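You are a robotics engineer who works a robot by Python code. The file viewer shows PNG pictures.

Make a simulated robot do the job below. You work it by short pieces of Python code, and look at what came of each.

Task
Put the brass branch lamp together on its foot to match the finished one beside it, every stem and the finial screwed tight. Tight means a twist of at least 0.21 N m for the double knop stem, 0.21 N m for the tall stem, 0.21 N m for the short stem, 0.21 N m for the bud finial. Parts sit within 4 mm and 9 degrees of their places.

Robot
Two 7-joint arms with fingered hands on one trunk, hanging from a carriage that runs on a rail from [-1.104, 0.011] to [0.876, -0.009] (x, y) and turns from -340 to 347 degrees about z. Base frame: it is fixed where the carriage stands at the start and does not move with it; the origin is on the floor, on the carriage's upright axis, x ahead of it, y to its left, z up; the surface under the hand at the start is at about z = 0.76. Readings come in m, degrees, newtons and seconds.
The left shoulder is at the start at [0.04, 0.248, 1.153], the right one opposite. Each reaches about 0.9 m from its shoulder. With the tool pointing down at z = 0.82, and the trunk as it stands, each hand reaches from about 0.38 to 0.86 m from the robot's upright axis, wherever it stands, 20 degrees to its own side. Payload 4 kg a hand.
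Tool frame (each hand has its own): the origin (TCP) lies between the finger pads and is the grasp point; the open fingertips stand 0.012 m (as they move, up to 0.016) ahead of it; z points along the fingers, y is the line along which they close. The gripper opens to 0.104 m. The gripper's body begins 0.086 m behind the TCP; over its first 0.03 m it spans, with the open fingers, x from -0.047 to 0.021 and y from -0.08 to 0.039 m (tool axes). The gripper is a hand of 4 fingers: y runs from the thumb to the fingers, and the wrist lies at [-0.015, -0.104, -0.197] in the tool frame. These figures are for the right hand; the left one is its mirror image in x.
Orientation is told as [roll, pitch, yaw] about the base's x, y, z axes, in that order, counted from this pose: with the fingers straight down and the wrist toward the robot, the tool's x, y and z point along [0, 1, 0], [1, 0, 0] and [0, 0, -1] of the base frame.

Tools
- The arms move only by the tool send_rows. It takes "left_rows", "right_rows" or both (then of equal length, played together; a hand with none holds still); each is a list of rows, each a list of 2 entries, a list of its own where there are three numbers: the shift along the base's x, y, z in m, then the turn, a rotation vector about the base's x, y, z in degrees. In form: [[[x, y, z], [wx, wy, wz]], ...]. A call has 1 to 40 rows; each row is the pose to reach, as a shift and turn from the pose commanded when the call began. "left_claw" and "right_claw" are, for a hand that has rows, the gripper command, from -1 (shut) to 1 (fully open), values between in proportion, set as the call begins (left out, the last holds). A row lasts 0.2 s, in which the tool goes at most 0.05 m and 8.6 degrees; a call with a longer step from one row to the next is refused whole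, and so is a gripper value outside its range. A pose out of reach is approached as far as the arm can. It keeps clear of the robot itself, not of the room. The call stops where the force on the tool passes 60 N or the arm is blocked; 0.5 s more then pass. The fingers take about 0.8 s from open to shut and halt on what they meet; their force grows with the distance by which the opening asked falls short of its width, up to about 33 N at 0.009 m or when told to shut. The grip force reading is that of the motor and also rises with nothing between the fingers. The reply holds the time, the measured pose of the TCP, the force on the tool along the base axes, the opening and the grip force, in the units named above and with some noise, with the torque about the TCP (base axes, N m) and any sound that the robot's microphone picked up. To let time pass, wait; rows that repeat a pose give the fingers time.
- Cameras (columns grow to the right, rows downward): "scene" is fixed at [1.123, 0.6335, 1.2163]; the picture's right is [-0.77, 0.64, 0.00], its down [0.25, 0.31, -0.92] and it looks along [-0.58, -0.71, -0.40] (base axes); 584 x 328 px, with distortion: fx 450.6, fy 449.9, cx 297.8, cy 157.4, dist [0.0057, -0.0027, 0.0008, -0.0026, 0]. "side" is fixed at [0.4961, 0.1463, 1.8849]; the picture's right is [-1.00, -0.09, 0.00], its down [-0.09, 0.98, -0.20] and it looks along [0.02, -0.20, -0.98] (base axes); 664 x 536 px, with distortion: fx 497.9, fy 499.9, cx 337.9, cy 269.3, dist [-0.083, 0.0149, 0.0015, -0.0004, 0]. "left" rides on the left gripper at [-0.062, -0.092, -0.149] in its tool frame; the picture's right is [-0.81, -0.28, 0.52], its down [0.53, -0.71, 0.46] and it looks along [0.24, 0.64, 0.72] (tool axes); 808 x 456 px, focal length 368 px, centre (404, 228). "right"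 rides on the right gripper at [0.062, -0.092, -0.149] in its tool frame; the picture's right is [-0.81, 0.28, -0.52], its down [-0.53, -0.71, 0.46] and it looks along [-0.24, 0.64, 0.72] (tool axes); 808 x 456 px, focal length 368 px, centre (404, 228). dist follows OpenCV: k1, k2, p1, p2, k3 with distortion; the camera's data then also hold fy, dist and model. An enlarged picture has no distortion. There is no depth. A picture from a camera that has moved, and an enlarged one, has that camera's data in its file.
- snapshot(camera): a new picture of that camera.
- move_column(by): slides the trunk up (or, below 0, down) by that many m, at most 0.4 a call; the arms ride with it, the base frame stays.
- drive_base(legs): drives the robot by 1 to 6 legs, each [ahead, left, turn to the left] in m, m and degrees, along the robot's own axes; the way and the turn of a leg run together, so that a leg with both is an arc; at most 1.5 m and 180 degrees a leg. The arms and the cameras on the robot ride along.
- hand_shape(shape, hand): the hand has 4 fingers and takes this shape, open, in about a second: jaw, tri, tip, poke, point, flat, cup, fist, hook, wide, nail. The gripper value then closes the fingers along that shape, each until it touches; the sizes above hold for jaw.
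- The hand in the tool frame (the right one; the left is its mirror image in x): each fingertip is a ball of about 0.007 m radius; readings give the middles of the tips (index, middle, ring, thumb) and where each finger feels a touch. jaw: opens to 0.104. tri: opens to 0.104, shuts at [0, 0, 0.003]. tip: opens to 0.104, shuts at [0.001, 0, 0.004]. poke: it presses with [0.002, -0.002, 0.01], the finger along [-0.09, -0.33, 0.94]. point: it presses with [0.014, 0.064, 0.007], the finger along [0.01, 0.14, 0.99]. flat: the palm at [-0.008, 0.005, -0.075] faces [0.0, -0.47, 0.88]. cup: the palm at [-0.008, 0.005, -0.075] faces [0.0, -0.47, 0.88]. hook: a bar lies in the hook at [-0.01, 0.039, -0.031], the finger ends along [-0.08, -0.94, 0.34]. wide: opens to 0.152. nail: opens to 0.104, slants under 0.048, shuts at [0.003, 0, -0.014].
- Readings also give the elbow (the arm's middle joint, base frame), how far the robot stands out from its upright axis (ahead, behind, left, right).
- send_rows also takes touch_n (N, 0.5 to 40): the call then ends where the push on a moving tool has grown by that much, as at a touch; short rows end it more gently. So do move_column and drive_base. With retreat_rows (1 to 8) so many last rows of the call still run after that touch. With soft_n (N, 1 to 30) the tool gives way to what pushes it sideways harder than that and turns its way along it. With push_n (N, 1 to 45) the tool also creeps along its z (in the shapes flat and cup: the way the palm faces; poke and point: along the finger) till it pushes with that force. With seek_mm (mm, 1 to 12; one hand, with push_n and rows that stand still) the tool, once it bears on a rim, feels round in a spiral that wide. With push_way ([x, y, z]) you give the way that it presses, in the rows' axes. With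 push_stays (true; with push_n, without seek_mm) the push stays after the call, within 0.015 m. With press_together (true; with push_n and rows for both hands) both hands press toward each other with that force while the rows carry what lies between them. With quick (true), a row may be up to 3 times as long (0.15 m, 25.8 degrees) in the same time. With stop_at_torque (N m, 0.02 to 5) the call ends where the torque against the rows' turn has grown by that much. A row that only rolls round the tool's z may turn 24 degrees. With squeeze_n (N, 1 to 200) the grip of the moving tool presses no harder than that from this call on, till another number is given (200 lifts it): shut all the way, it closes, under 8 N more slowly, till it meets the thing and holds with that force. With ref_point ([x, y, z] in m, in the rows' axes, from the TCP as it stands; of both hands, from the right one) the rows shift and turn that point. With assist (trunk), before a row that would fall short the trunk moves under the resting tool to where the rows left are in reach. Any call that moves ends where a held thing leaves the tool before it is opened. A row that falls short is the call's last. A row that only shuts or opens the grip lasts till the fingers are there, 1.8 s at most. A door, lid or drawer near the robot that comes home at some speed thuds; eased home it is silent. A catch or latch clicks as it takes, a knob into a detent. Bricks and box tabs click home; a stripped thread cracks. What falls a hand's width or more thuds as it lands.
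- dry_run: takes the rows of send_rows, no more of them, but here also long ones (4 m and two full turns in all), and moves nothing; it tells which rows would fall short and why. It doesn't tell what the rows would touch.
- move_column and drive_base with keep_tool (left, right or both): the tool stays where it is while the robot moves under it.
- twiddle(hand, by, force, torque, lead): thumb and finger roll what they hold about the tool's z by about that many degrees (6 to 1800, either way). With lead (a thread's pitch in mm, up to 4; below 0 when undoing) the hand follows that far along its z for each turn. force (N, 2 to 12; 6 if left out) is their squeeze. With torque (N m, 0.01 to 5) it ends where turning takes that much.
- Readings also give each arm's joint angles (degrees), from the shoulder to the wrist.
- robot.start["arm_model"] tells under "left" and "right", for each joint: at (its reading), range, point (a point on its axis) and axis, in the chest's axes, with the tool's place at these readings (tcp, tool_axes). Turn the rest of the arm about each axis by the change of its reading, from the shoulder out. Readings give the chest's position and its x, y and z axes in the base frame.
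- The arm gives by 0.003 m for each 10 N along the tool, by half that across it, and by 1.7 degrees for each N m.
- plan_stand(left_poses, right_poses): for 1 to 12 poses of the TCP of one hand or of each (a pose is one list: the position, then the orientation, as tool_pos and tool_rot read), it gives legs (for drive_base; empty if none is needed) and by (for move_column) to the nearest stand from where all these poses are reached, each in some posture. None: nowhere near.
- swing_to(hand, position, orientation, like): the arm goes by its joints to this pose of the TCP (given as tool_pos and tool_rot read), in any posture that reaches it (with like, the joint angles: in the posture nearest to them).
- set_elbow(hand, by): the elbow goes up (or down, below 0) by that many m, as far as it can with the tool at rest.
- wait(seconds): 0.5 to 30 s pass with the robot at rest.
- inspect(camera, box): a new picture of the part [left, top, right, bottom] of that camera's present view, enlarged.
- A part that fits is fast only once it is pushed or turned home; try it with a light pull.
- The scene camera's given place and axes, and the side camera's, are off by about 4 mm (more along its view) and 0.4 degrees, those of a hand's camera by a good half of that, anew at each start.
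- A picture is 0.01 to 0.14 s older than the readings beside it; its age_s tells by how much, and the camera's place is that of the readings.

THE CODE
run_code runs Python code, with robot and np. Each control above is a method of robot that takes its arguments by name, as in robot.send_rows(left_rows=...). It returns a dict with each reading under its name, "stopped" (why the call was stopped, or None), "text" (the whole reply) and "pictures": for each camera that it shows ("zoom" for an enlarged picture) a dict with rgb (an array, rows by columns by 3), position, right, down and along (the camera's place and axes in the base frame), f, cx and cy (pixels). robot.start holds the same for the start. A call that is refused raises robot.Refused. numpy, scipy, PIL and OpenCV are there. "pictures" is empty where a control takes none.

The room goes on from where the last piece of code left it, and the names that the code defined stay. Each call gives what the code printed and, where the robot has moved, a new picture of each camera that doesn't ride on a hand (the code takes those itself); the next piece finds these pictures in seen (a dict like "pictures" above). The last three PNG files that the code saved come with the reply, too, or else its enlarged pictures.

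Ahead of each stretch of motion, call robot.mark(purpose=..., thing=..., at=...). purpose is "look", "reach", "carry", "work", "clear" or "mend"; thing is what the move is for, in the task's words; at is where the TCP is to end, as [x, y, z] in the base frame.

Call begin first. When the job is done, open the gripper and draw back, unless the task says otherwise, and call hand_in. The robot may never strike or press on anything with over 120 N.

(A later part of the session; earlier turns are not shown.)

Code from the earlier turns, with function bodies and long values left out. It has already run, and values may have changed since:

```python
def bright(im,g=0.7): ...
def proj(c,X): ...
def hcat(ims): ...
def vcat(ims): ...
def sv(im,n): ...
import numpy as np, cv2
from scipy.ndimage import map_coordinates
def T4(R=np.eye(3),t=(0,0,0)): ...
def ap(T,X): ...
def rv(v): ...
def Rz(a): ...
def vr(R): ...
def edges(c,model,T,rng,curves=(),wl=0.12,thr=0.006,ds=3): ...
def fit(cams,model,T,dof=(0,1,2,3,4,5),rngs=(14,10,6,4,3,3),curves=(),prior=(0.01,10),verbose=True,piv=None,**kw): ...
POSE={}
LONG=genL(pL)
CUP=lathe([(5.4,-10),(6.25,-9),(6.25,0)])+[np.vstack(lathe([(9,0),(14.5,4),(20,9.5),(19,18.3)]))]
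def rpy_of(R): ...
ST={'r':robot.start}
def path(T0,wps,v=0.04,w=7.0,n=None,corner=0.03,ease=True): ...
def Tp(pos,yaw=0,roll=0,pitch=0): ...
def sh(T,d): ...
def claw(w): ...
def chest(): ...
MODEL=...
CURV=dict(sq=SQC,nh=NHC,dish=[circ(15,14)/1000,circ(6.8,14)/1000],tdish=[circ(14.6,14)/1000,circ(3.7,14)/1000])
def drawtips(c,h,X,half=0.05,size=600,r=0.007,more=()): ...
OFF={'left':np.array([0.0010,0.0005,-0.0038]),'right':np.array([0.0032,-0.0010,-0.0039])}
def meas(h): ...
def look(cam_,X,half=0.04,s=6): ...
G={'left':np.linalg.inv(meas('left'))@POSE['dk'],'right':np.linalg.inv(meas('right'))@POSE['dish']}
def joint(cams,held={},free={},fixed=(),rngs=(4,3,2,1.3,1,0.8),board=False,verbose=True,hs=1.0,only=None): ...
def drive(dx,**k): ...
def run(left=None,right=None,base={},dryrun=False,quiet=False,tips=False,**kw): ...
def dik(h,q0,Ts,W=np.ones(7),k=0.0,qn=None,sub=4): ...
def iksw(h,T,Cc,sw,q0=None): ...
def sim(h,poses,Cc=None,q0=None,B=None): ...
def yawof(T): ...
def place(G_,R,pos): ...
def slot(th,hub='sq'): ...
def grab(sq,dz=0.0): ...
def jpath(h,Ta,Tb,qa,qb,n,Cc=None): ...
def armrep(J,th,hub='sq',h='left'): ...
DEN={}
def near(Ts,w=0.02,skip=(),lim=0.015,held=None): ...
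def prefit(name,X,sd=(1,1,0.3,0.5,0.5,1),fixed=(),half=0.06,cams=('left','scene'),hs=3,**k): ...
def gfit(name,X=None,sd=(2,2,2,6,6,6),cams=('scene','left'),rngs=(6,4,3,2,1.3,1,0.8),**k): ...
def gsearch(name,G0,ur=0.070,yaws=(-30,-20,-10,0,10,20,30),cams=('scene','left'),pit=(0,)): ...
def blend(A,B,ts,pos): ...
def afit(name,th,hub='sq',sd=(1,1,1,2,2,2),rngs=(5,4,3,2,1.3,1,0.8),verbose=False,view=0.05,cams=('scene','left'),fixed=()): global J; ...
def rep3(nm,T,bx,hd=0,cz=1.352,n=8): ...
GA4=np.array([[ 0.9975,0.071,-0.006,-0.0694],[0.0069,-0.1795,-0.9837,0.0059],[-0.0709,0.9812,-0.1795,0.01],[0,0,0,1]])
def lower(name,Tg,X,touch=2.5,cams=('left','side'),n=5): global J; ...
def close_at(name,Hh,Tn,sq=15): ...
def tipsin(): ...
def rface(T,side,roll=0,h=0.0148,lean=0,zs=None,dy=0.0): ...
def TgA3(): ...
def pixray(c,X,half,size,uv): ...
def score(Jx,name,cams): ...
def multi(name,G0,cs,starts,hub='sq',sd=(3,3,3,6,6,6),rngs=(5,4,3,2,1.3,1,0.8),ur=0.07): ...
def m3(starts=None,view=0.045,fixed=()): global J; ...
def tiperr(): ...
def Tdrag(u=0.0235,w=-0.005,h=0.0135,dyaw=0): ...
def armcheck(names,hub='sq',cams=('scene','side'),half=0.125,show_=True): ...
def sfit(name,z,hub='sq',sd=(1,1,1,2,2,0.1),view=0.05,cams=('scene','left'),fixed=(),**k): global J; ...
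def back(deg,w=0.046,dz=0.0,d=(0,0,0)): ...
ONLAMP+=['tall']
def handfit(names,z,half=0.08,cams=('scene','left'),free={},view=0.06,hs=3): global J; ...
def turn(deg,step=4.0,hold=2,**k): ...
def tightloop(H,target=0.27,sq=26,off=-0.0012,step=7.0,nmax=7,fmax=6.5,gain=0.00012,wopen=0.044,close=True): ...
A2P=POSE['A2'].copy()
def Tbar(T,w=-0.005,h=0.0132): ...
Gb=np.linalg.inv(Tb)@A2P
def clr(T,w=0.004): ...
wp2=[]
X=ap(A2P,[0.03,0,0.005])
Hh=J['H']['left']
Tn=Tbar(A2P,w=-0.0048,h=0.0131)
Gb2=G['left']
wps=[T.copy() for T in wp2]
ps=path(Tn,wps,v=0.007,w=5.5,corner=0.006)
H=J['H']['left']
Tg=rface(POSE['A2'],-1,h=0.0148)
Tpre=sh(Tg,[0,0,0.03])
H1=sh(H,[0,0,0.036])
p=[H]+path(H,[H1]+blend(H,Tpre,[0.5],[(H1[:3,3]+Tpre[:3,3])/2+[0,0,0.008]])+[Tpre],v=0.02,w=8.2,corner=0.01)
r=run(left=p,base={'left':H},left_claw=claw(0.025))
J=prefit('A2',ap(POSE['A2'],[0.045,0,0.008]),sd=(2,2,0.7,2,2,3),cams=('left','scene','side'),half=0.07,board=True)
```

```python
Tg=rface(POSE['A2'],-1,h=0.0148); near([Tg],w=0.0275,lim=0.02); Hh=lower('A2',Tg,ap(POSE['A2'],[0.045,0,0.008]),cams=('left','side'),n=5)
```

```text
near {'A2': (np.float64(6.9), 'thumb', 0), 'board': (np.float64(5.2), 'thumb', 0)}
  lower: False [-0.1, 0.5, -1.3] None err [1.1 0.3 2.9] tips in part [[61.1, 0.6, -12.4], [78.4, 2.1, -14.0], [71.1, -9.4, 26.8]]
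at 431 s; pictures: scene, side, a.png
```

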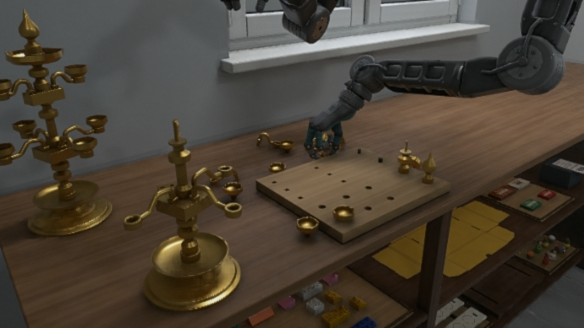

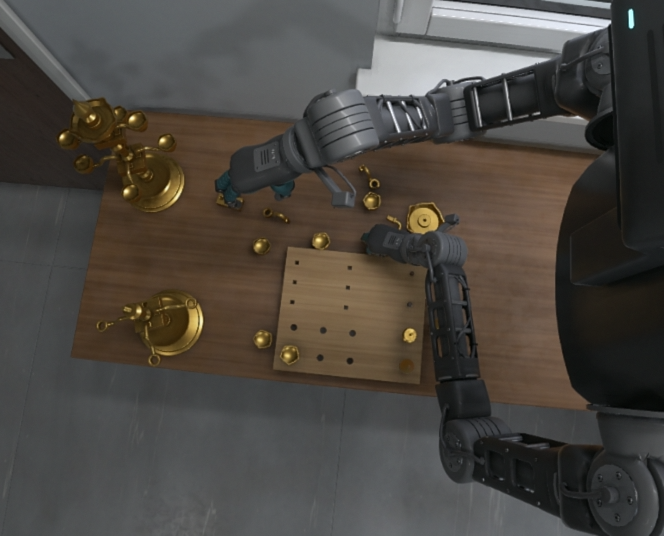

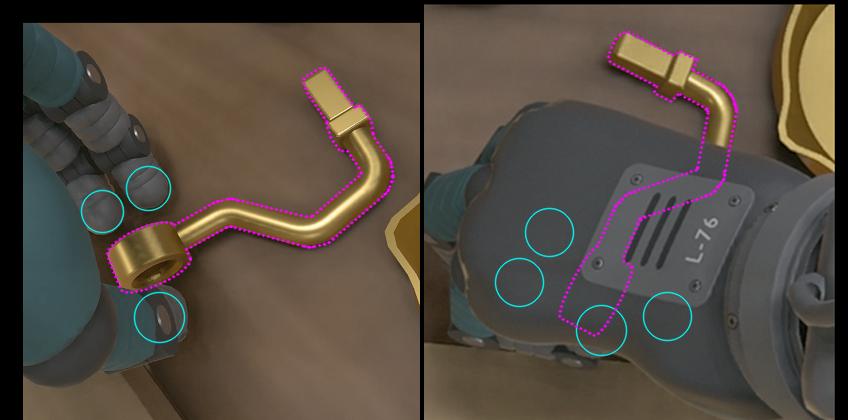

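```python
Tn=rface(POSE['A2'],-1,h=0.0150)
r=run(left=[Tn,Tn],base={'left':Hh},quiet=True,touch_n=3); r=grab(16)
G['left']=GA4.copy(); J=gfit('A2',sd=(3,3,3,10,10,10),cams=('scene','left','side'),rngs=(14,9,6,4,3,2,1.3,1,0.8)); tipsin(); print(np.round(G['left'],3))
S=slot(290); Tin=place(G['left'],S[:3,:3],S[:3,3])
for bx in (0.3,0.36,0.42): rep3('290',Tin,bx,n=6)
```

```text
grip 15.9 0.0057 tips [[-9.4, 5.7, 2.6], [8.7, 5.3, 2.9], [25.4, -6.9, -58.3], [0.6, -10.6, 1.9]] touch [[-9.4, 1.7, 2.2], [9.9, 1.6, 2.0], None, [3.5, -9.3, 1.0]] [-0.4, 0.2, -0.5]
   scene/left 131/290 0.29 | left/left 296/359 0.17 | side/left 165/402 0.21
    h left [-0.9  0.5  0.2 -0.  -0.   0. ] sd [0.4 0.2 0.7 0.1 0.1 0.1]
    g left [-0.1 -0.8  3.5 -0.7  0.2  0.1] sd [0.1 0.6 0.5 0.6 0.2 0.3]
   A2 rel F [-492.  -281.3    6.7] tilt [-79.6  63. ]
   in-hand change: deg [-0.7 -0.1  0.2] tips [[-9.4, 5.7, 2.6], [8.7, 5.3, 2.9], [0.6, -10.6, 1.9]] touch [[-9.4, 1.7, 2.2], [9.9, 1.6, 2.0], None, [3.5, -9.3, 1.0]] 15.9
   tips in part [[60.5, -2.0, -2.3], [78.5, -0.4, -2.0], [70.3, 0.8, 13.9]] part yaw 69.4
[[ 0.998  0.069 -0.002 -0.07 ]
 [ 0.01  -0.167 -0.986  0.003]
 [-0.069  0.983 -0.168  0.008]
 [ 0.     0.     0.     1.   ]]
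290 bx 0.3 hd 0 cz 1.352 right {'sill': (0.062, 'elbow'), 'wall': (0.069, 'elbow')}
      [ 35.  -9. -57.  58. 161.  77.  83.] sw 28 elb [0.53 0.17 1.1 ] {'other': (0.036, 'wrist/finger', 0)}
      [ 40.  -6. -67.  58.  -9. -78. -92.] sw 40 elb [0.55 0.19 1.12] {'other': (0.035, 'wrist/finger', 0)}
290 bx 0.36 hd 0 cz 1.352 right {'wall': (0.069, 'elbow')}
      [ 29.  -3. -63.  72. 161.  85.  85.] sw 29 elb [0.57 0.2  1.08] {}
      [  58.    1. -101.   72. -161.   85.  112.] sw 77 elb [0.67 0.22 1.17] {}
      [ 26.  -5. -58.  72. -24. -84. -98.] sw 22 elb [0.55 0.19 1.07] {}
290 bx 0.42 hd 0 cz 1.352 right {'wall': (0.069, 'elbow')}
      [ 26.   1. -69.  83. 161.  92.  90.] sw 30 elb [0.61 0.23 1.06] {}
      [  57.    3. -105.   83. -161.   92.  119.] sw 77 elb [0.73 0.23 1.17] {}
      [ 17.  -3. -58.  83. -31. -88. -99.] sw 15 elb [0.57 0.2  1.05] {}
at 433 s; pictures: scene, side, a.png
```

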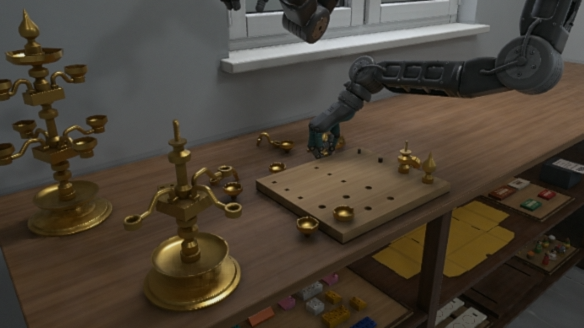

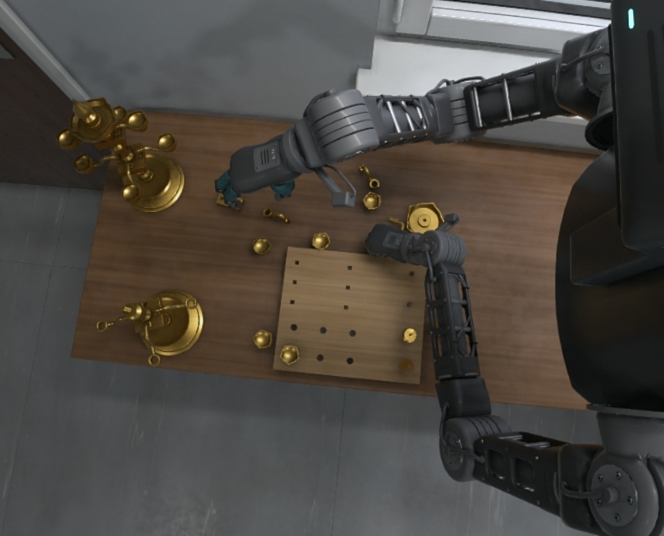

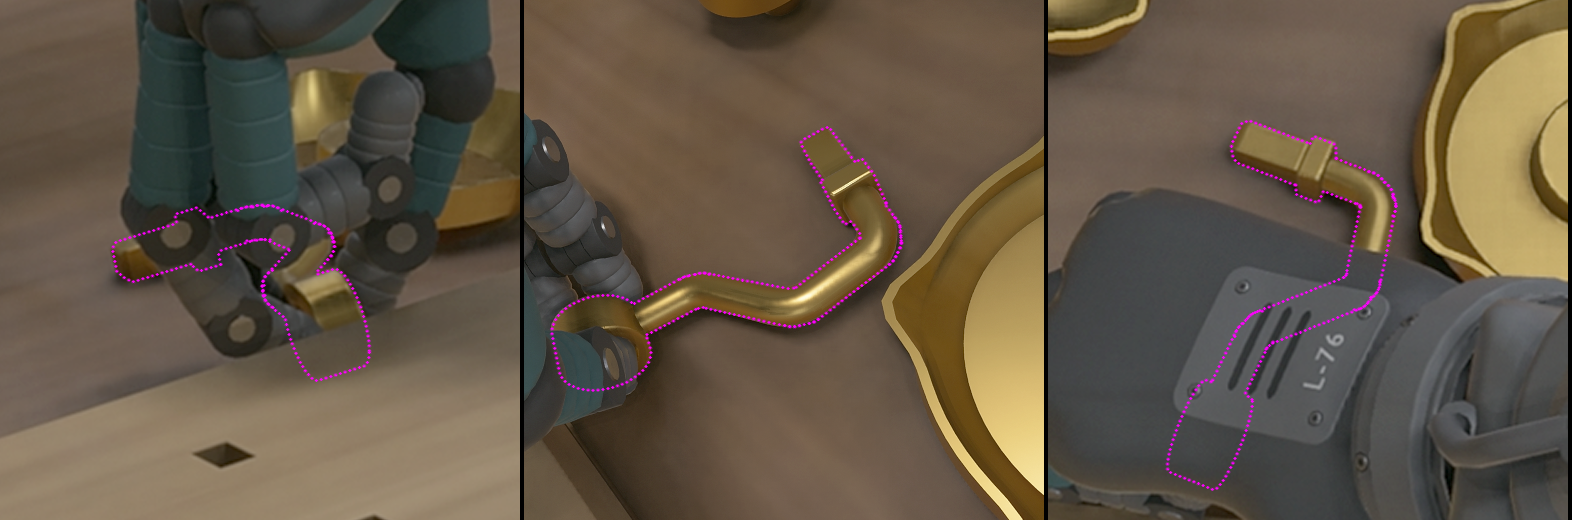

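```python
H=J['H']['left']; Gl=G['left']; DX=0.28
Tst=T4(Tin[:3,:3],[0.86-DX,-0.05,0.975]); H1=sh(H,[0.003,-0.002,0.055])
Cc=chest(); qa=np.array(ST['r']['left_joint angles']); qa=dik('left',qa,[np.linalg.inv(Cc)@T for T in path(H,[H1],n=4)])[-1]
qb,e,_=iksw('left',Tst,Cc,35,q0=[26,0,-65,80,-20,-90,-92]); print(np.round(qb),e)
mid=jpath('left',H1,Tst,qa,qb,8)
for t,T in zip(np.linspace(0,1,9)[1:],mid): T[2,3]=H1[2,3]+(Tst[2,3]-H1[2,3])*(1-(1-t)**1.6)
p=path(H,[H1]+mid,v=0.022,w=8.0,corner=0.01); print(len(p)); near(p[3:],w=0.004,skip=('A2',),held=('A2',Gl),lim=0.03); Q=sim('left',p)
near([sh(Tst,[DX*t,0,0]) for t in np.linspace(0,1.04,14)],w=0.004,skip=('A2',),held=('A2',Gl),lim=0.05)
if run(left=p,base={'left':H},dryrun=True):
    robot.mark(purpose='carry',thing='last long arm to the square hub',at=Tin[:3,3].round(3).tolist())
    r=run(left=p,base={'left':H},tips=True)
    if not r['stopped']: r=drive(DX)
    G['left']=gsearch('A2',Gl,yaws=(-10,0,10),cams=('left','scene'))
    J=gfit('A2',sd=(2,2,2,6,6,6),free={'sq':(1,1,0.3,0.3,0.3,1)},fixed=('tall',),half=0.1,view=0.08); tipsin(); armrep(J,290)
```

```text
[  32.   -2.  -75.   89.  -13. -105.  -87.] 2.3306903780673904e-13
26
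  near {}
  sim left [  65.   -2. -106.   89.   29. -100.  -56.] e 0.000 sw 81 min j2 -2 elb [0.45 0.2  1.21] {'table': (0.037, 'knuckle', 0), 'other': (0.012, 'wrist/fore', 19)}
  near {'A1': (np.float64(43.7), 'held', 11)}
26 rows: every row is in reach
   left rows 26 err mm [-1.5  0.  -1.3] deg [-0.1  0.2 -0.2]
t=438.5  {'left joints allow a turn': [50.0, -190.0], 'stands out': [0.591, 0.094, 0.308, 0.381], 'chest position': [0.1176, -0.0008, 1.3528], 'stops so far': 2}
  left tool_pos=[0.5775,-0.0505,0.9775] tool_rot=[-0.8,80.1,-157.3] force=[-0.1,-0.9,-0.4] torque=[-0.02,-0.01,0.0] width=0.0032 finger_force=15.7 shape=tri fingertips=[[-0.0084,0.0061,0.0041],[0.0087,0.0053,0.0029],[0.0248,-0.0042,-0.0648],[0.0002,-0.0094,0.0027]] touch=[[-0.0082,0.002,0.0029],[0.0086,0.0011,0.0023],None,[0.0013,-0.0096,0.0024]] joint angles=[63.0,-1.6,-103.9,90.0,26.0,-101.8,-58.5] elbow=[0.4438,0.2077,1.2]
t=440.8  {'stands out': [0.592, 0.094, 0.308, 0.381], 'chest position': [0.4059, -0.0039, 1.3536], 'stops so far': 2}
  left tool_pos=[0.8655,-0.0583,0.9785] tool_rot=[-0.3,80.1,-157.2] force=[-1.1,0.3,-0.2] torque=[-0.02,0.01,0.03] width=0.0033 finger_force=16.1 joint angles=[63.0,-1.6,-103.9,90.0,26.0,-101.9,-58.4] elbow=[0.7326,0.2009,1.1976]
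  right tool_pos=[0.9316,-0.1117,1.1478] tool_rot=[-1.3,-8.8,11.0] force=[-0.5,0.2,0.8] torque=[-0.01,-0.01,-0.02] width=0.051 finger_force=0.1 joint angles=[27.5,13.6,-26.4,123.0,10.2,-97.2,21.9] elbow=[0.6116,-0.3185,1.0844]
  gsearch 168 (10, 0) yaw -63.1
   scene/left 70/354 0.15 | scene/tall 143/310 0.23 | left/left 92/353 0.10 | left/sq 292/508 0.16 | left/tall 168/394 0.24
    h left [ 2.8  1.6  0.3 -0.   0.1 -0. ] sd [0.5 0.4 0.5 0.1 0.1 0.1]
    g left [-0.1  3.7  0.1 -5.  -0.7 -6.8] sd [0.2 0.5 0.5 0.7 0.3 0.5]
    p sq [-0.2 -0.2  0.1  0.3 -0.1 -0.2] sd [0.4 0.3 0.3 0.3 0.3 0.3]
   A2 rel F [-38.4 -67.4 217.2] tilt [-1.7 -2.2]
   in-hand change: deg [-5.1  6.6  1. ] tips [[-8.4, 6.1, 4.1], [8.7, 5.3, 2.9], [0.2, -9.4, 2.7]] touch [[-7.4, 1.7, 3.4], [9.3, 1.3, 2.7], None, [1.3, -8.7, 0.6]] 16.1
   tips in part [[61.6, -1.1, -3.4], [78.7, -1.1, -2.0], [69.7, 1.3, 12.2]] part yaw -70.0
   peg tip in slot frame [ 28.7 -56.9  50.5] rot [2.4 1.5 0.5]
at 441 s; pictures: scene, side, a.png
```

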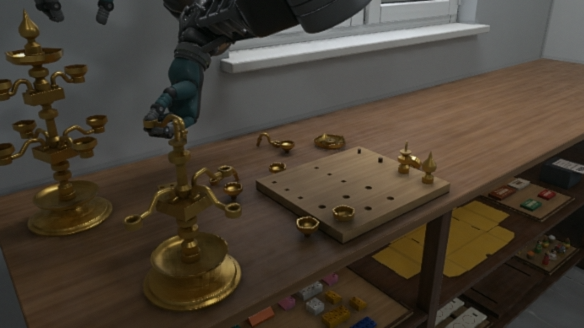

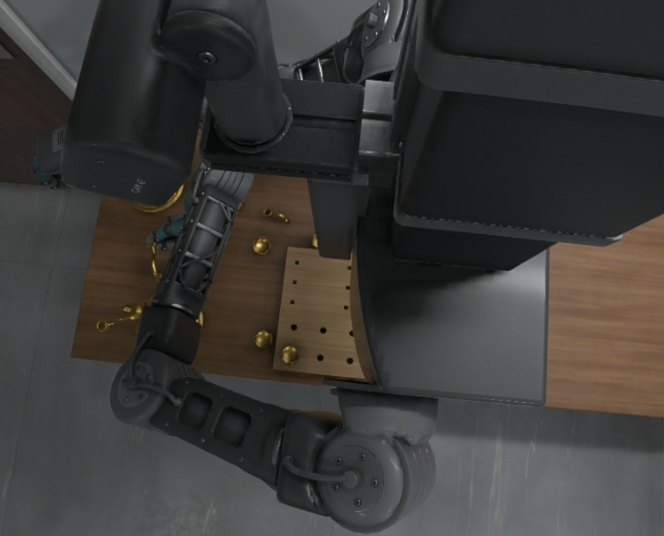

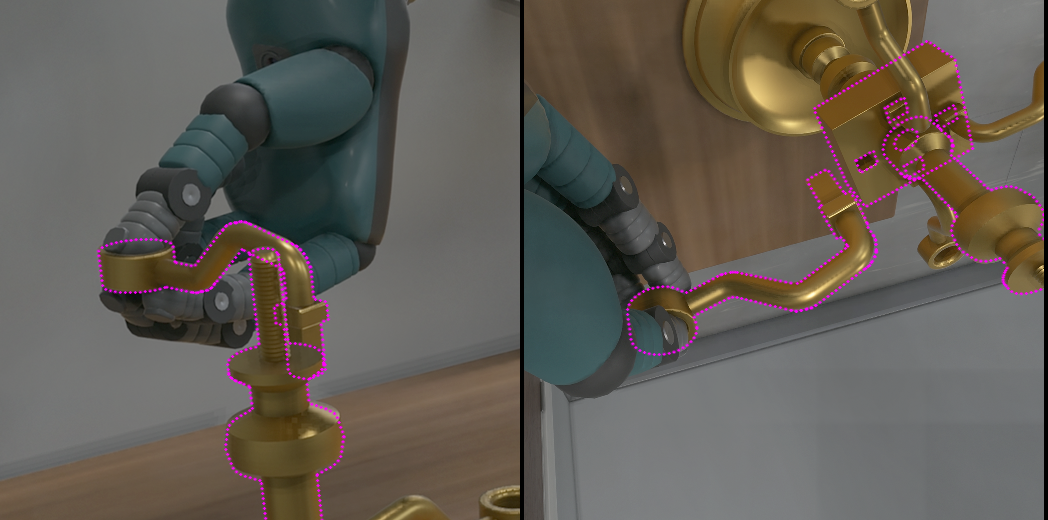

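```python
POSE['sq']=J['P']['sq']; S=slot(290); H=J['H']['left']; Gl=G['left']
def at_slot(S,u,v,gap): return place(G['left'],S[:3,:3],ap(S,[u,v,0.0173+gap]))
p=path(H,[at_slot(S,0.016,-0.014,0.016),at_slot(S,0.003,0,0.007)],v=0.016,corner=0.008); print(len(p)); near(p,w=0.004,skip=('A2',),held=('A2',Gl),lim=0.02)
if run(left=p+[at_slot(S,0,0,-0.0173)],base={'left':H},dryrun=True):
    r=run(left=p,base={'left':H}); afit('A2',290,sd=(2,2,2,4,4,4),fixed=('tall',),verbose=True)
```

```text
8
  near {'A1': (np.float64(18.7), 'held', 7), 'tall': (np.float64(8.4), 'held', 7), 'dk': (np.float64(16.0), 'held', 7), 'sq': (np.float64(7.0), 'held', 7)}
9 rows: every row is in reach
   left rows 8 err mm [-2.   0.   0.7] deg [ 0.1 -0.3  0.2]
t=443.0  {'left joints allow a turn': [80.0, -190.0], 'stands out': [0.591, 0.094, 0.318, 0.381], 'chest position': [0.4063, -0.0039, 1.3536], 'stops so far': 2}
  left tool_pos=[0.9115,-0.0129,0.9381] tool_rot=[6.5,77.8,-150.8] force=[-0.2,0.2,-1.5] torque=[-0.02,0.02,0.0] width=0.0033 finger_force=16.0 joint angles=[62.4,5.9,-104.6,88.0,24.5,-90.9,-60.7] elbow=[0.7339,0.2441,1.1955]
   scene/left 168/346 0.17 | scene/sq 300/458 0.16 | scene/tall 176/362 0.23 | left/left 122/356 0.14 | left/sq 252/517 0.19 | left/tall 140/216 0.10
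    h left [ 2.   0.9 -0.7 -0.1 -0.  -0. ] sd [0.4 0.2 0.4 0.1 0.1 0.1]
    g left [-0.   0.3 -0.3 -0.1  0.  -0.2] sd [0.1 0.4 0.3 0.6 0.3 0.3]
    p sq [ 0.2  0.5 -0.1  0.2  0.   0.1] sd [0.2 0.2 0.1 0.2 0.2 0.2]
   A2 rel F [  7.5 -22.6 173.4] tilt [-0.2  0. ]
   in-hand change: deg [-0.1  0.2  0.1] tips [[-8.4, 6.1, 4.1], [8.7, 5.3, 2.9], [0.2, -9.4, 2.7]] touch [[-7.8, 0.8, 3.2], [9.1, 0.9, 2.1], None, [2.3, -8.9, 1.4]] 16.0
   peg tip in slot frame [2.6 0.3 6.8] rot [ 0.2 -0.1 -0.2]
at 443 s; pictures: scene, side, a.png
```

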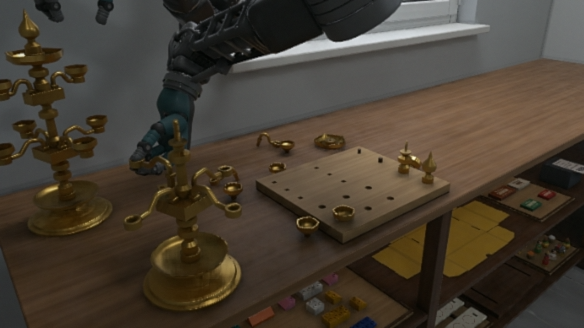

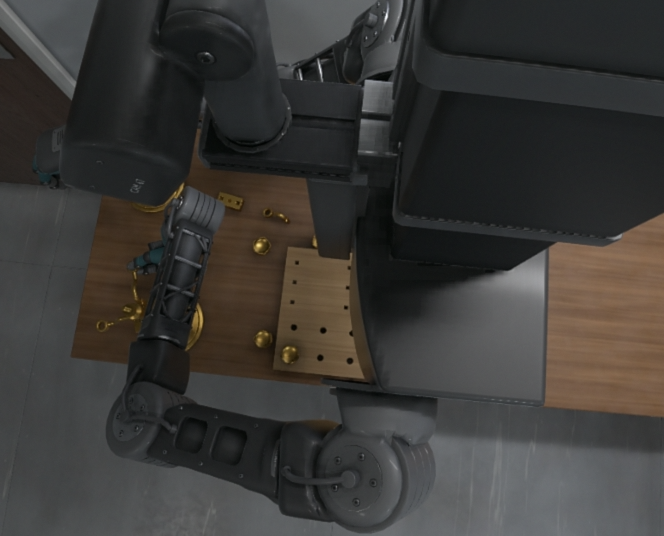

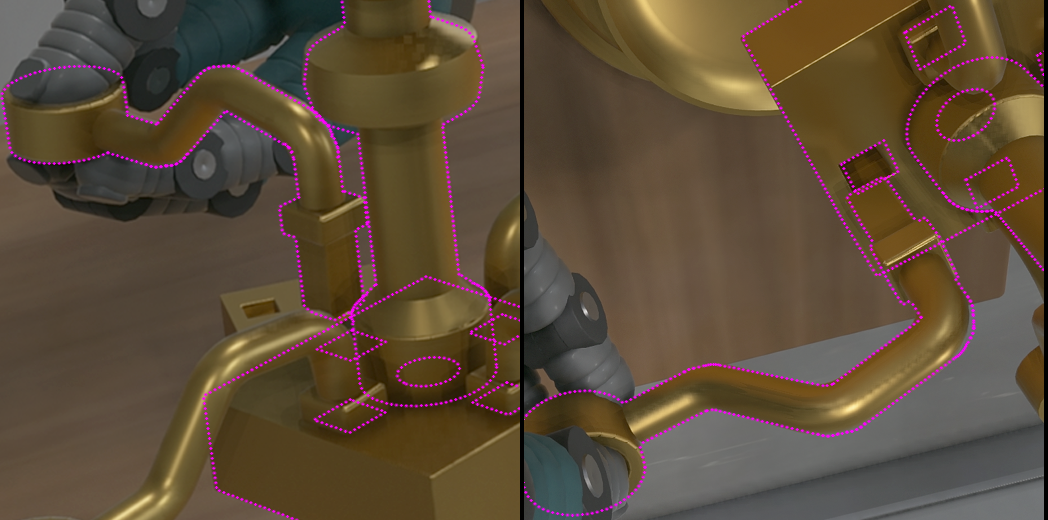

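```python
POSE['sq']=J['P']['sq']; S=slot(290); H=J['H']['left']
p=[at_slot(S,0.0008,0,0.0052),at_slot(S,0,0,0.003),at_slot(S,0,0,0.0015)]+[at_slot(S,0,0,-0.0015*k) for k in (0.3,1.5,3,4.3)]
r=run(left=p,base={'left':H},touch_n=2.2,quiet=True); afit('A2',290,fixed=('tall',)); print(r['stopped'],r['left_force'])
```

```text
A2 rel F [  6.9 -20.8 162.7] tilt [ 0.9 -2.1]
   in-hand change: deg [ 0.1 -0.4  1.9] tips [[-8.5, 5.2, 3.5], [9.0, 6.3, 3.8], [1.1, -9.5, 1.7]] touch [[-8.6, 0.5, 2.0], [8.6, 2.0, 1.7], None, [1.5, -8.5, 1.1]] 15.9
   peg tip in slot frame [ 0.1  0.3 -3.8] rot [-0.1  2.3 -0.4]
None [-0.8, -0.5, -0.6]
at 446 s; pictures: scene, side, a.png
```

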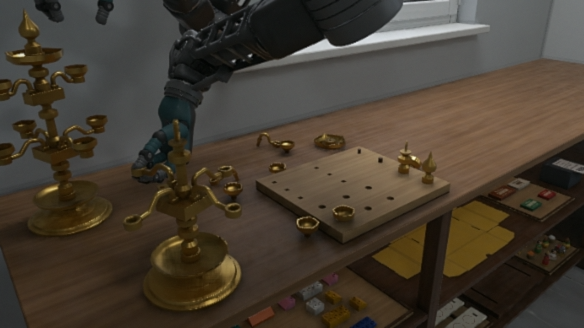

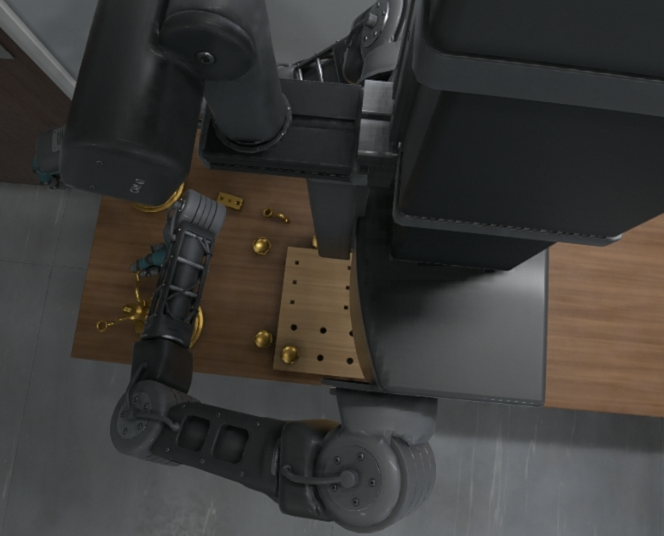

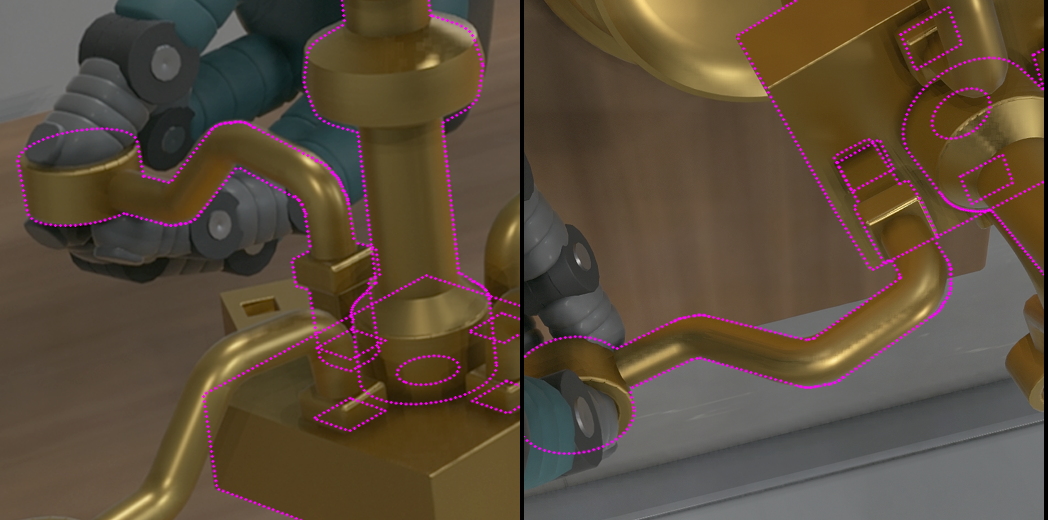

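```python
POSE['sq']=J['P']['sq']; S=slot(290); H=J['H']['left']
p=[at_slot(S,0,0,-g) for g in (0.0055,0.009,0.0125,0.0155,0.018)]
r=run(left=p,base={'left':H},touch_n=2.8,quiet=True); afit('A2',290,fixed=('tall',)); print(r['stopped'],r['left_force'])
```

```text
A2 rel F [  6.4 -20.5 149.2] tilt [0.4 0. ]
   in-hand change: deg [-0.4 -0.   0.3] tips [[-8.5, 5.2, 3.5], [9.0, 6.3, 3.8], [1.1, -9.5, 1.7]] touch [[-8.0, 0.4, 1.8], [8.5, 1.0, 2.1], None, [1.3, -9.3, 1.2]] 16.3
   peg tip in slot frame [ -0.1  -0.1 -17.3] rot [-0.4  0.1  0.3]
None [1.1, -0.4, -0.3]
at 449 s; pictures: scene, side, a.png
```

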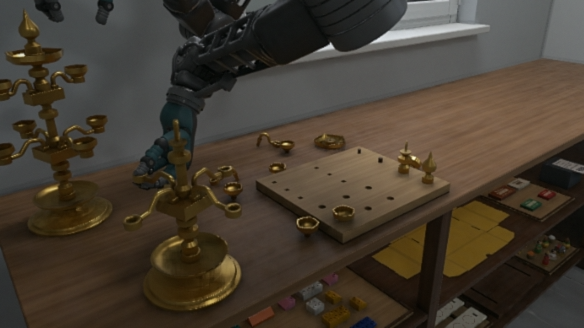

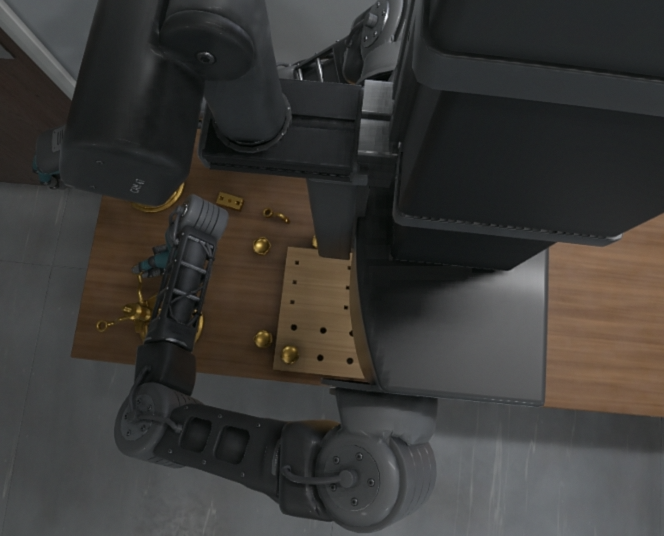

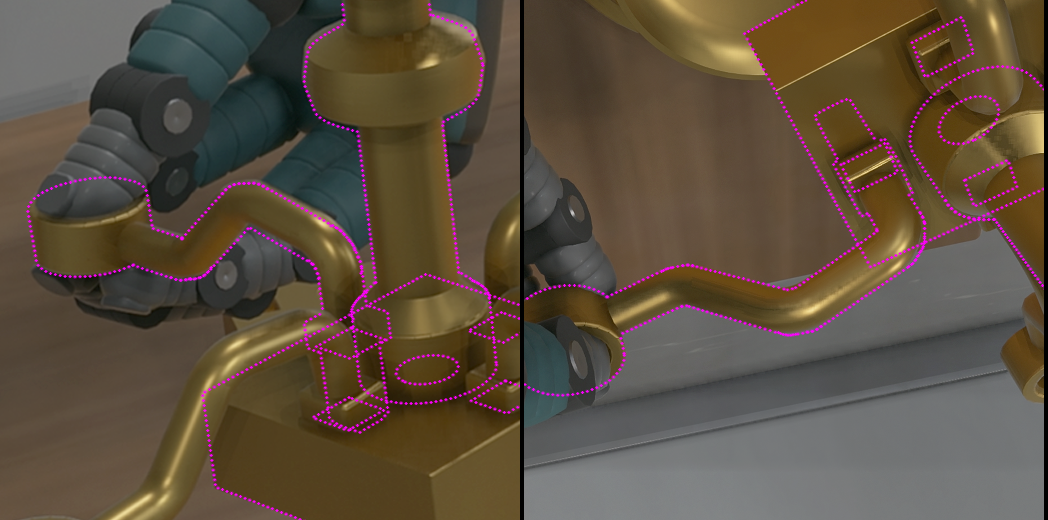

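```python
POSE['sq']=J['P']['sq']; POSE['A2']=J['W']['left'].copy(); ONLAMP+=['A2']; HA2=J['H']['left'].copy()
print([np.round(np.c_[np.linalg.norm(m[:,:2],axis=1).max(),m[:,2].min(),m[:,2].max()]*1000,1).tolist()[0] for m in CUP])
def rimview(c,O,half=0.028,size=420):
    g=np.linspace(-half,half,size); XX,YY=np.meshgrid(g,-g); P=np.c_[XX.ravel()+O[0],YY.ravel()+O[1],np.full(XX.size,O[2])]
    uv=proj(c,P).astype(np.float32); return cv2.remap(c['rgb'],uv[:,0].reshape(size,size),uv[:,1].reshape(size,size),cv2.INTER_CUBIC)
ims=[]
for n in ('c1','c4','c5'):
    O=POSE[n][:3,3]+[0,0,0.0183]; ims.append(vcat([bright(rimview(look(cam_,O,0.04),O)) for cam_ in ('side','scene')]))
sv(hcat(ims),'a.png')
```

```text
[[6.2, -10.0, -9.0], [6.2, -9.0, 0.0], [20.0, 0.0, 18.3]]
at 449 s; pictures: a.png
```

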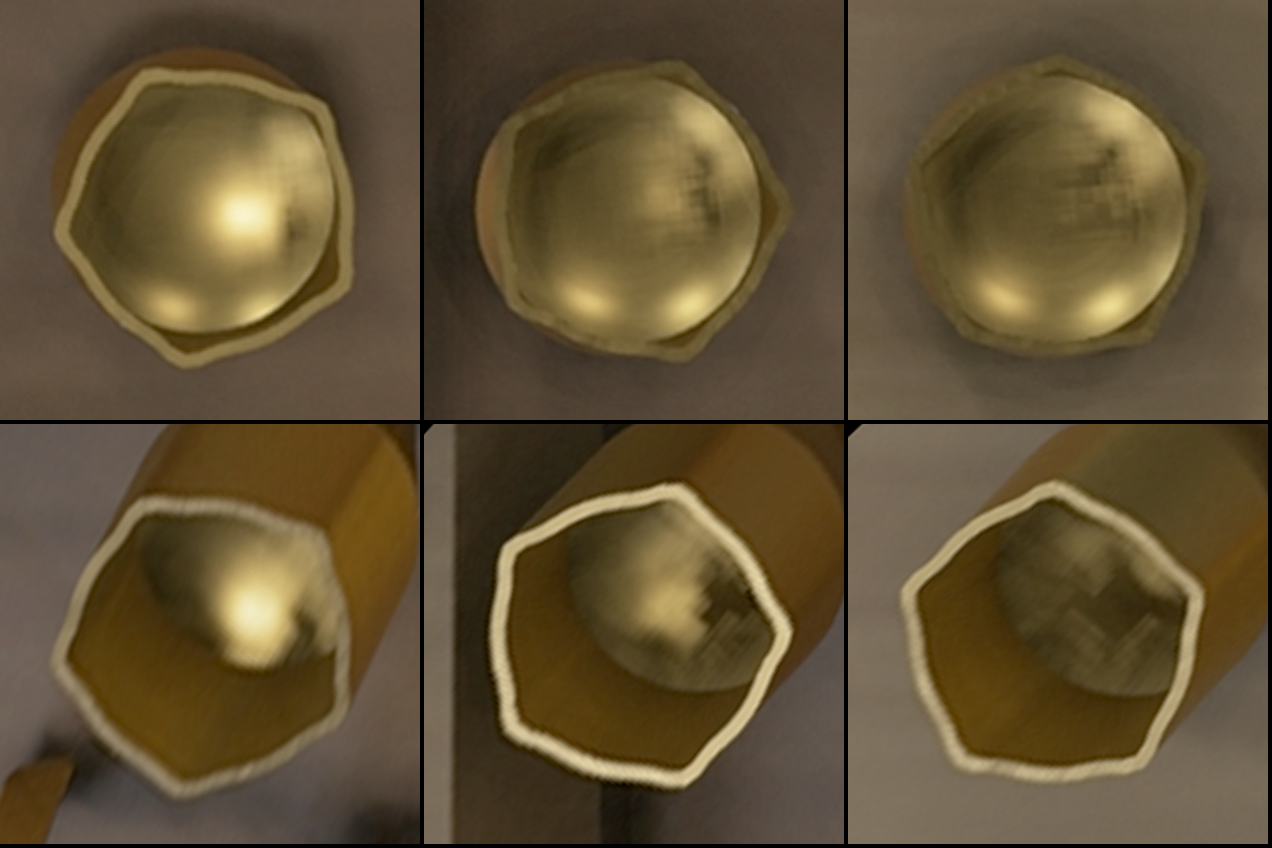

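```python
O=POSE['c4'][:3,3]+[0,0,0.0183]; sc=look('scene',O,0.04); gr=sc['rgb'].astype(float).sum(2)
th=np.radians(np.arange(0,360,3)); rr=np.arange(14,24,0.1)/1000
P=np.stack([O[0]+rr[None]*np.cos(th)[:,None],O[1]+rr[None]*np.sin(th)[:,None],np.full((len(th),len(rr)),O[2])],-1); uv=proj(sc,P.reshape(-1,3)); I=map_coordinates(gr,[uv[:,1],uv[:,0]],order=1).reshape(len(th),len(rr))
hi=I>(I.max(1,keepdims=True)+np.median(I,1,keepdims=True))/2
ro=np.array([rr[h].max() for h in hi]); ri=np.array([rr[h].min() for h in hi])
def fold(r):
    A=np.c_[np.ones(len(th)),np.cos(th),np.sin(th)]; r2=r-A[:,1:]@np.linalg.lstsq(A,r,rcond=None)[0][1:]; return np.median(r2.reshape(5,24),0)*1000
print(np.round(fold(ro),1)); print(np.round(fold(ri),1))
prof=fold(ro); prof=(prof+np.r_[prof[0],prof[:0:-1]])/2; pin=fold(ri); pin=(pin+np.r_[pin[0],pin[:0:-1]])/2
RIMO=np.c_[np.tile(prof-0.1,5)*np.cos(th),np.tile(prof-0.1,5)*np.sin(th),np.full(len(th),18.3)]/1000
RIMI=np.c_[np.tile(pin+0.1,5)*np.cos(th),np.tile(pin+0.1,5)*np.sin(th),np.full(len(th),18.3)]/1000
body=np.vstack([CUP[2][CUP[2][:,2]<0.012],RIMO]); CUP5=[CUP[0],CUP[1],body]
for n in ('c1','c2','c3','c4','c5','c6'): MODEL[n]=CUP5; CURV[n]=[RIMO[::2],RIMI[::2]]; DEN.pop(n,None)
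def cupfit(n,cams=('scene','side'),yaws=(0,24,48),model=None):
    O=POSE[n][:3,3]+POSE[n][:3,2]*0.01; cs=[look(c,O,0.04,s={'left':3}.get(c,6)) for c in cams]; best=None; m=model or MODEL[n]
    for y in yaws:
        T=fit(cs,m,POSE[n]@T4(Rz(y)),curves=CURV[n],dof=(0,1,5),rngs=(10,6,4,3),prior=(0.003,30),verbose=False); s_=0
        for c in cs:
            X_,uv,N,w=edges(c,m,T,4,curves=CURV[n]); s_+=np.sum(w*(np.abs(np.sum((proj(c,ap(T,X_))-uv)*N,1))<1.2))
        if best is None or s_>best[0]: best=(s_,T)
    print(n,'score %.0f'%best[0],'phase %.1f'%(yawof(best[1])%72),np.round(best[1][:3,3],4)); return best[1],cs
ims=[]
for n in ('c1','c2','c4','c5'):
    T,cs=cupfit(n,cams=('scene',) if n=='c2' else ('scene','side'),model=CUP5[2:] if n=='c5' else None); POSE[n]=T; ims.append(drawtips(cs[0],None,T[:3,3]+[0,0,0.008],0.03,size=400,more=[(MODEL[n],T,CURV[n])]))
sv(hcat(ims),'a.png')
```

```text
[20.9 20.9 20.6 20.2 19.6 19.4 19.1 19.  19.  19.  19.  19.  19.  19.  19.  18.9 19.  19.  19.1 19.1 19.4 19.7 20.2 20.6]
[19.1 19.1 18.8 18.4 17.9 17.6 17.5 17.4 17.3 17.3 17.3 17.3 17.3 17.3 17.3 17.3 17.3 17.3 17.3 17.5 17.7 18.  18.5 18.9]
c1 score 433 phase 43.3 [ 0.6969 -0.1113  0.7661]
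c2 score 154 phase 26.8 [ 0.5636 -0.1342  0.7662]
c4 score 442 phase 0.5 [0.6685 0.0979 0.7665]
c5 score 405 phase 17.1 [0.6045 0.1255 0.7796]
at 449 s; pictures: a.png
```

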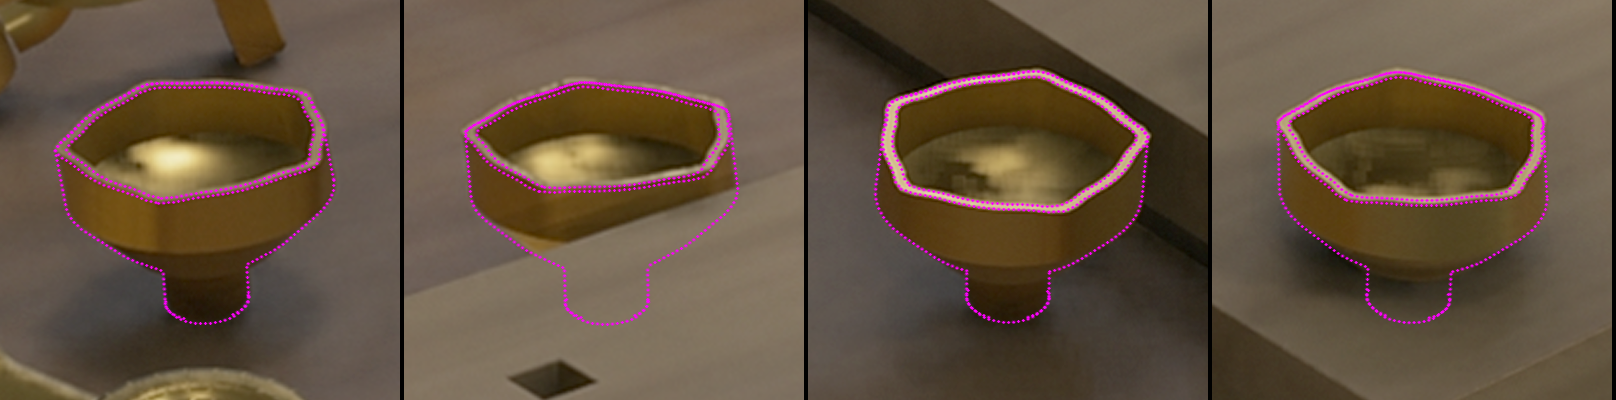

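```python
CZ=0.0139+0.0035
def Tcup(n,yaw): return Tp(POSE[n][:3,3]+[0,0,CZ],yaw)
def pickyaw(n,th,place_yaw,near_=None):
    d=(th-yawof(POSE[n]))%72; c_=[place_yaw-d+72*k for k in (-2,-1,0,1,2)]; t=place_yaw if near_ is None else near_
    return min(c_,key=lambda y:abs(y-t))
def cupseat(arm):
    A=POSE[arm]; return T4(A[:3,:3],ap(A,[0.070 if MODEL[arm] is LONG else 0.048,0,0.01285]))
def cupplace(arm,Gc,yaw,gap=0.0,du=0,dv=0):
    S=cupseat(arm); c_=[S@T4(Rz(72*k),[du,dv,gap])@np.linalg.inv(Gc) for k in range(5)]
    return min(c_,key=lambda T:abs((rpy_of(T[:3,:3])[2]-yaw+180)%360-180))
POSE['A2']=slot(290)@T4(rv([0,4.5,0]),[0.0008,0,0])
for n,arm,py in (('c1','A2',-5),('c4','A3',-60),('c5','A4',-5),('c2','A1',-75)):
    y=pickyaw(n,yawof(POSE[arm]),py); Tg=Tcup(n,y); Gc=np.linalg.inv(Tg)@POSE[n]; Tq=cupplace(arm,Gc,py)
    print(n,'pick yaw %.0f'%y,arm,np.round(rpy_of(Tq[:3,:3])),MODEL[arm] is LONG); near([Tg,sh(Tg,[0,0,0.02])],w=0.052,skip=(n,),lim=0.02); near([Tq,sh(Tq,[0,0,0.02]),sh(Tq,[0,0,0.05])],w=0.048,skip=(n,),lim=0.025)
H=HA2; y=pickyaw('c1',yawof(POSE['A2']),-5); Tg=Tcup('c1',y); Tpre=sh(Tg,[0,0,0.028])
H1=sh(H,-0.036*H[:3,2]); Cc=chest(); qa=np.array(ST['r']['left_joint angles']); qb,e,_=iksw('left',Tpre,Cc,45,q0=[35,15,-85,100,20,-60,30]); print(np.round(qb),e)
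mid=jpath('left',H1,sh(Tpre,[0,0,0.012]),qa,qb,6)
for t,T in zip(np.linspace(0,1,7)[1:],mid): T[:3,3]+=np.sin(np.pi*t)*np.array([0.0,-0.03,0.025])
p=path(H1,mid+[Tpre],v=0.035,w=8.3,corner=0.012); print(len(p)); near(p,w=0.052,lim=0.03); Q=sim('left',p); run(left=[H1]+p,base={'left':H},dryrun=True)
```

```text
c1 pick yaw -35 A2 [ 4.  2. -5.] True
  near {}
  near {'A2': (np.float64(16.7), 'thumb', 0)}
c4 pick yaw -79 A3 [ -4.   1. -60.] True
  near {'board': (np.float64(18.4), 'thumb', 0)}
  near {'A3': (np.float64(16.6), 'thumb', 0)}
c5 pick yaw -26 A4 [-4. -2. -5.] True
  near {'c4': (np.float64(7.6), 'middle', 0), 'board': (np.float64(5.0), 'index', 0)}
  near {'A4': (np.float64(16.7), 'thumb', 0)}
c2 pick yaw -104 A1 [  4.   0. -75.] True
  near {'board': (np.float64(-6.8), 'thumb', 0)}
  near {'A1': (np.float64(16.6), 'thumb', 0)}
[ 30.  17. -94. 101.  -4. -64.  66.] 4.865512071635677e-13
21
  near {'c1': (np.float64(19.1), 'middle', 20)}
  sim left [ 14.  16. -77. 101. -10. -63.  49.] e 0.000 sw 25 min j2 4 elb [0.53 0.3  1.04] {}
22 rows: every row is in reach
at 449 s; pictures: scene, side
```

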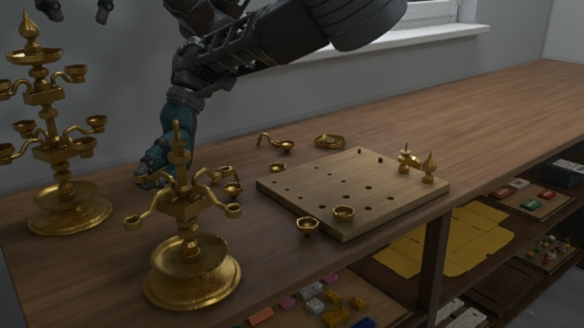

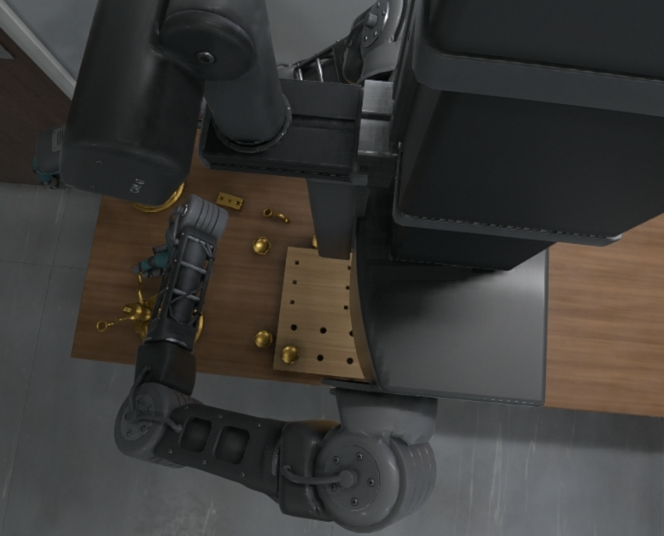

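```python
robot.mark(purpose='clear',thing='last long arm in the square hub',at=H1[:3,3].round(3).tolist())
r=run(left=[H,H]+path(H,[H1],n=3,ease=False),base={'left':H},left_claw=claw(0.036),quiet=True)
robot.mark(purpose='reach',thing='first cup',at=Tg[:3,3].round(3).tolist())
r=run(left=p,base={'left':H1},left_claw=claw(0.054))
def cuppre(n,cams=('left','scene'),sd=(1,1,0.2,0.2,0.2,2)):
    global J
    J=prefit(n,POSE[n][:3,3]+[0,0,0.005],sd=sd,half=0.05,cams=cams,verbose=False); print('  ',n,np.round(POSE[n][:3,3],4),'phase %.1f'%(yawof(POSE[n])%72),'hand-off',np.round((J['H']['left'][:3,3]-POSE[n][:3,3])*1000,1))
cuppre('c1')
```

```text
left rows 21 err mm [-2.7 -1.7  1.5] deg [-0.   0.1  0. ]
t=455.6  {'left joints allow a turn': [230.0, -60.0], 'stands out': [0.591, 0.094, 0.368, 0.381], 'chest position': [0.4042, -0.0034, 1.3544], 'stops so far': 2}
  left tool_pos=[0.6932,-0.1135,0.8168] tool_rot=[-0.1,0.1,-35.1] force=[0.7,0.6,0.6] torque=[0.0,-0.03,-0.01] width=0.0528 finger_force=0.1 joint angles=[13.2,15.6,-76.5,102.1,-10.3,-63.5,48.6] elbow=[0.5293,0.2976,1.0416]
   c1 [ 0.697  -0.1106  0.766 ] phase 41.6 hand-off [-11.   -0.7  66. ]
at 456 s; pictures: scene, side, a.png
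```

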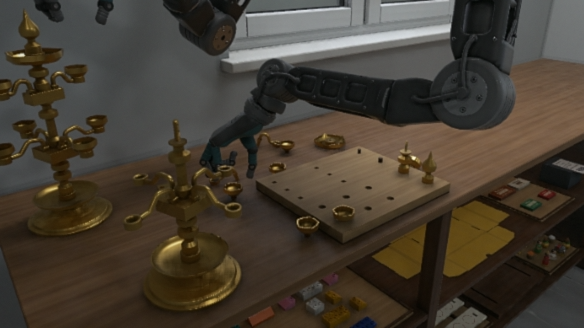

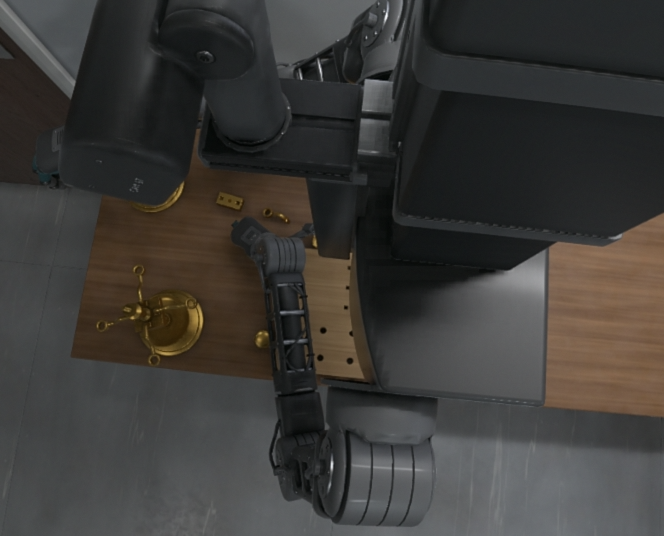

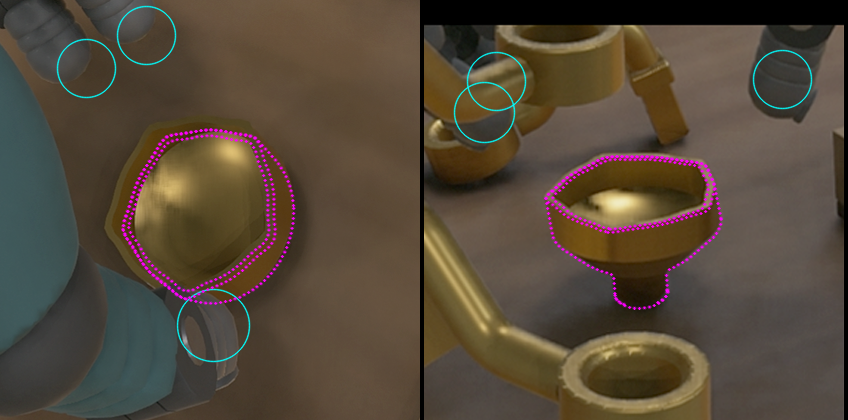

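```python
POSE['c1']=T4(Rz(43.3),[0.6969,-0.1113,0.7661])
OFF['left']=np.array(OFF['left'])+[0.001,0.0,-0.0005]
def cuppre(n,cams=('left','scene'),sd=(0.7,0.7,0.2,0.2,0.2,2),fixed=(),hs=0.8,half=0.07,rngs=(3,2,1.3,1,0.8),board=False):
    global J
    X=POSE[n][:3,3]+[0,0,0.005]; cs={c:look(c,X,half,s={'left':3}.get(c,6)) for c in cams}
    J=joint(cs,free={n:sd},fixed=fixed,hs=hs,rngs=rngs,board=board); POSE[n]=J['P'][n]
    sv(hcat([drawtips(J['C'][c],'left',X+[0,0,0.008],0.045,size=520,more=[(MODEL[n],POSE[n],CURV.get(n,()))]) for c in cs]),'a.png')
    print('  ',n,np.round(POSE[n][:3,3],4),'phase %.1f'%(yawof(POSE[n])%72),'hand-off',np.round((J['H']['left'][:3,3]-POSE[n][:3,3])*1000,1))
cuppre('c1')
```

```text
left/c1 369/463 0.12 | scene/c1 374/403 0.32
    h left [-0.1  0.9 -1.   0.   0.  -0. ] sd [0.3 0.3 0.4 0.1 0.1 0.1]
    p c1 [-0.3 -0.1 -0.   0.1 -0.   0.3] sd [0.2 0.3 0.2 0.2 0.2 0.6]
   c1 [ 0.6966 -0.1114  0.7661] phase 43.6 hand-off [-1.5 -0.7 45.4]
at 456 s; pictures: a.png
```

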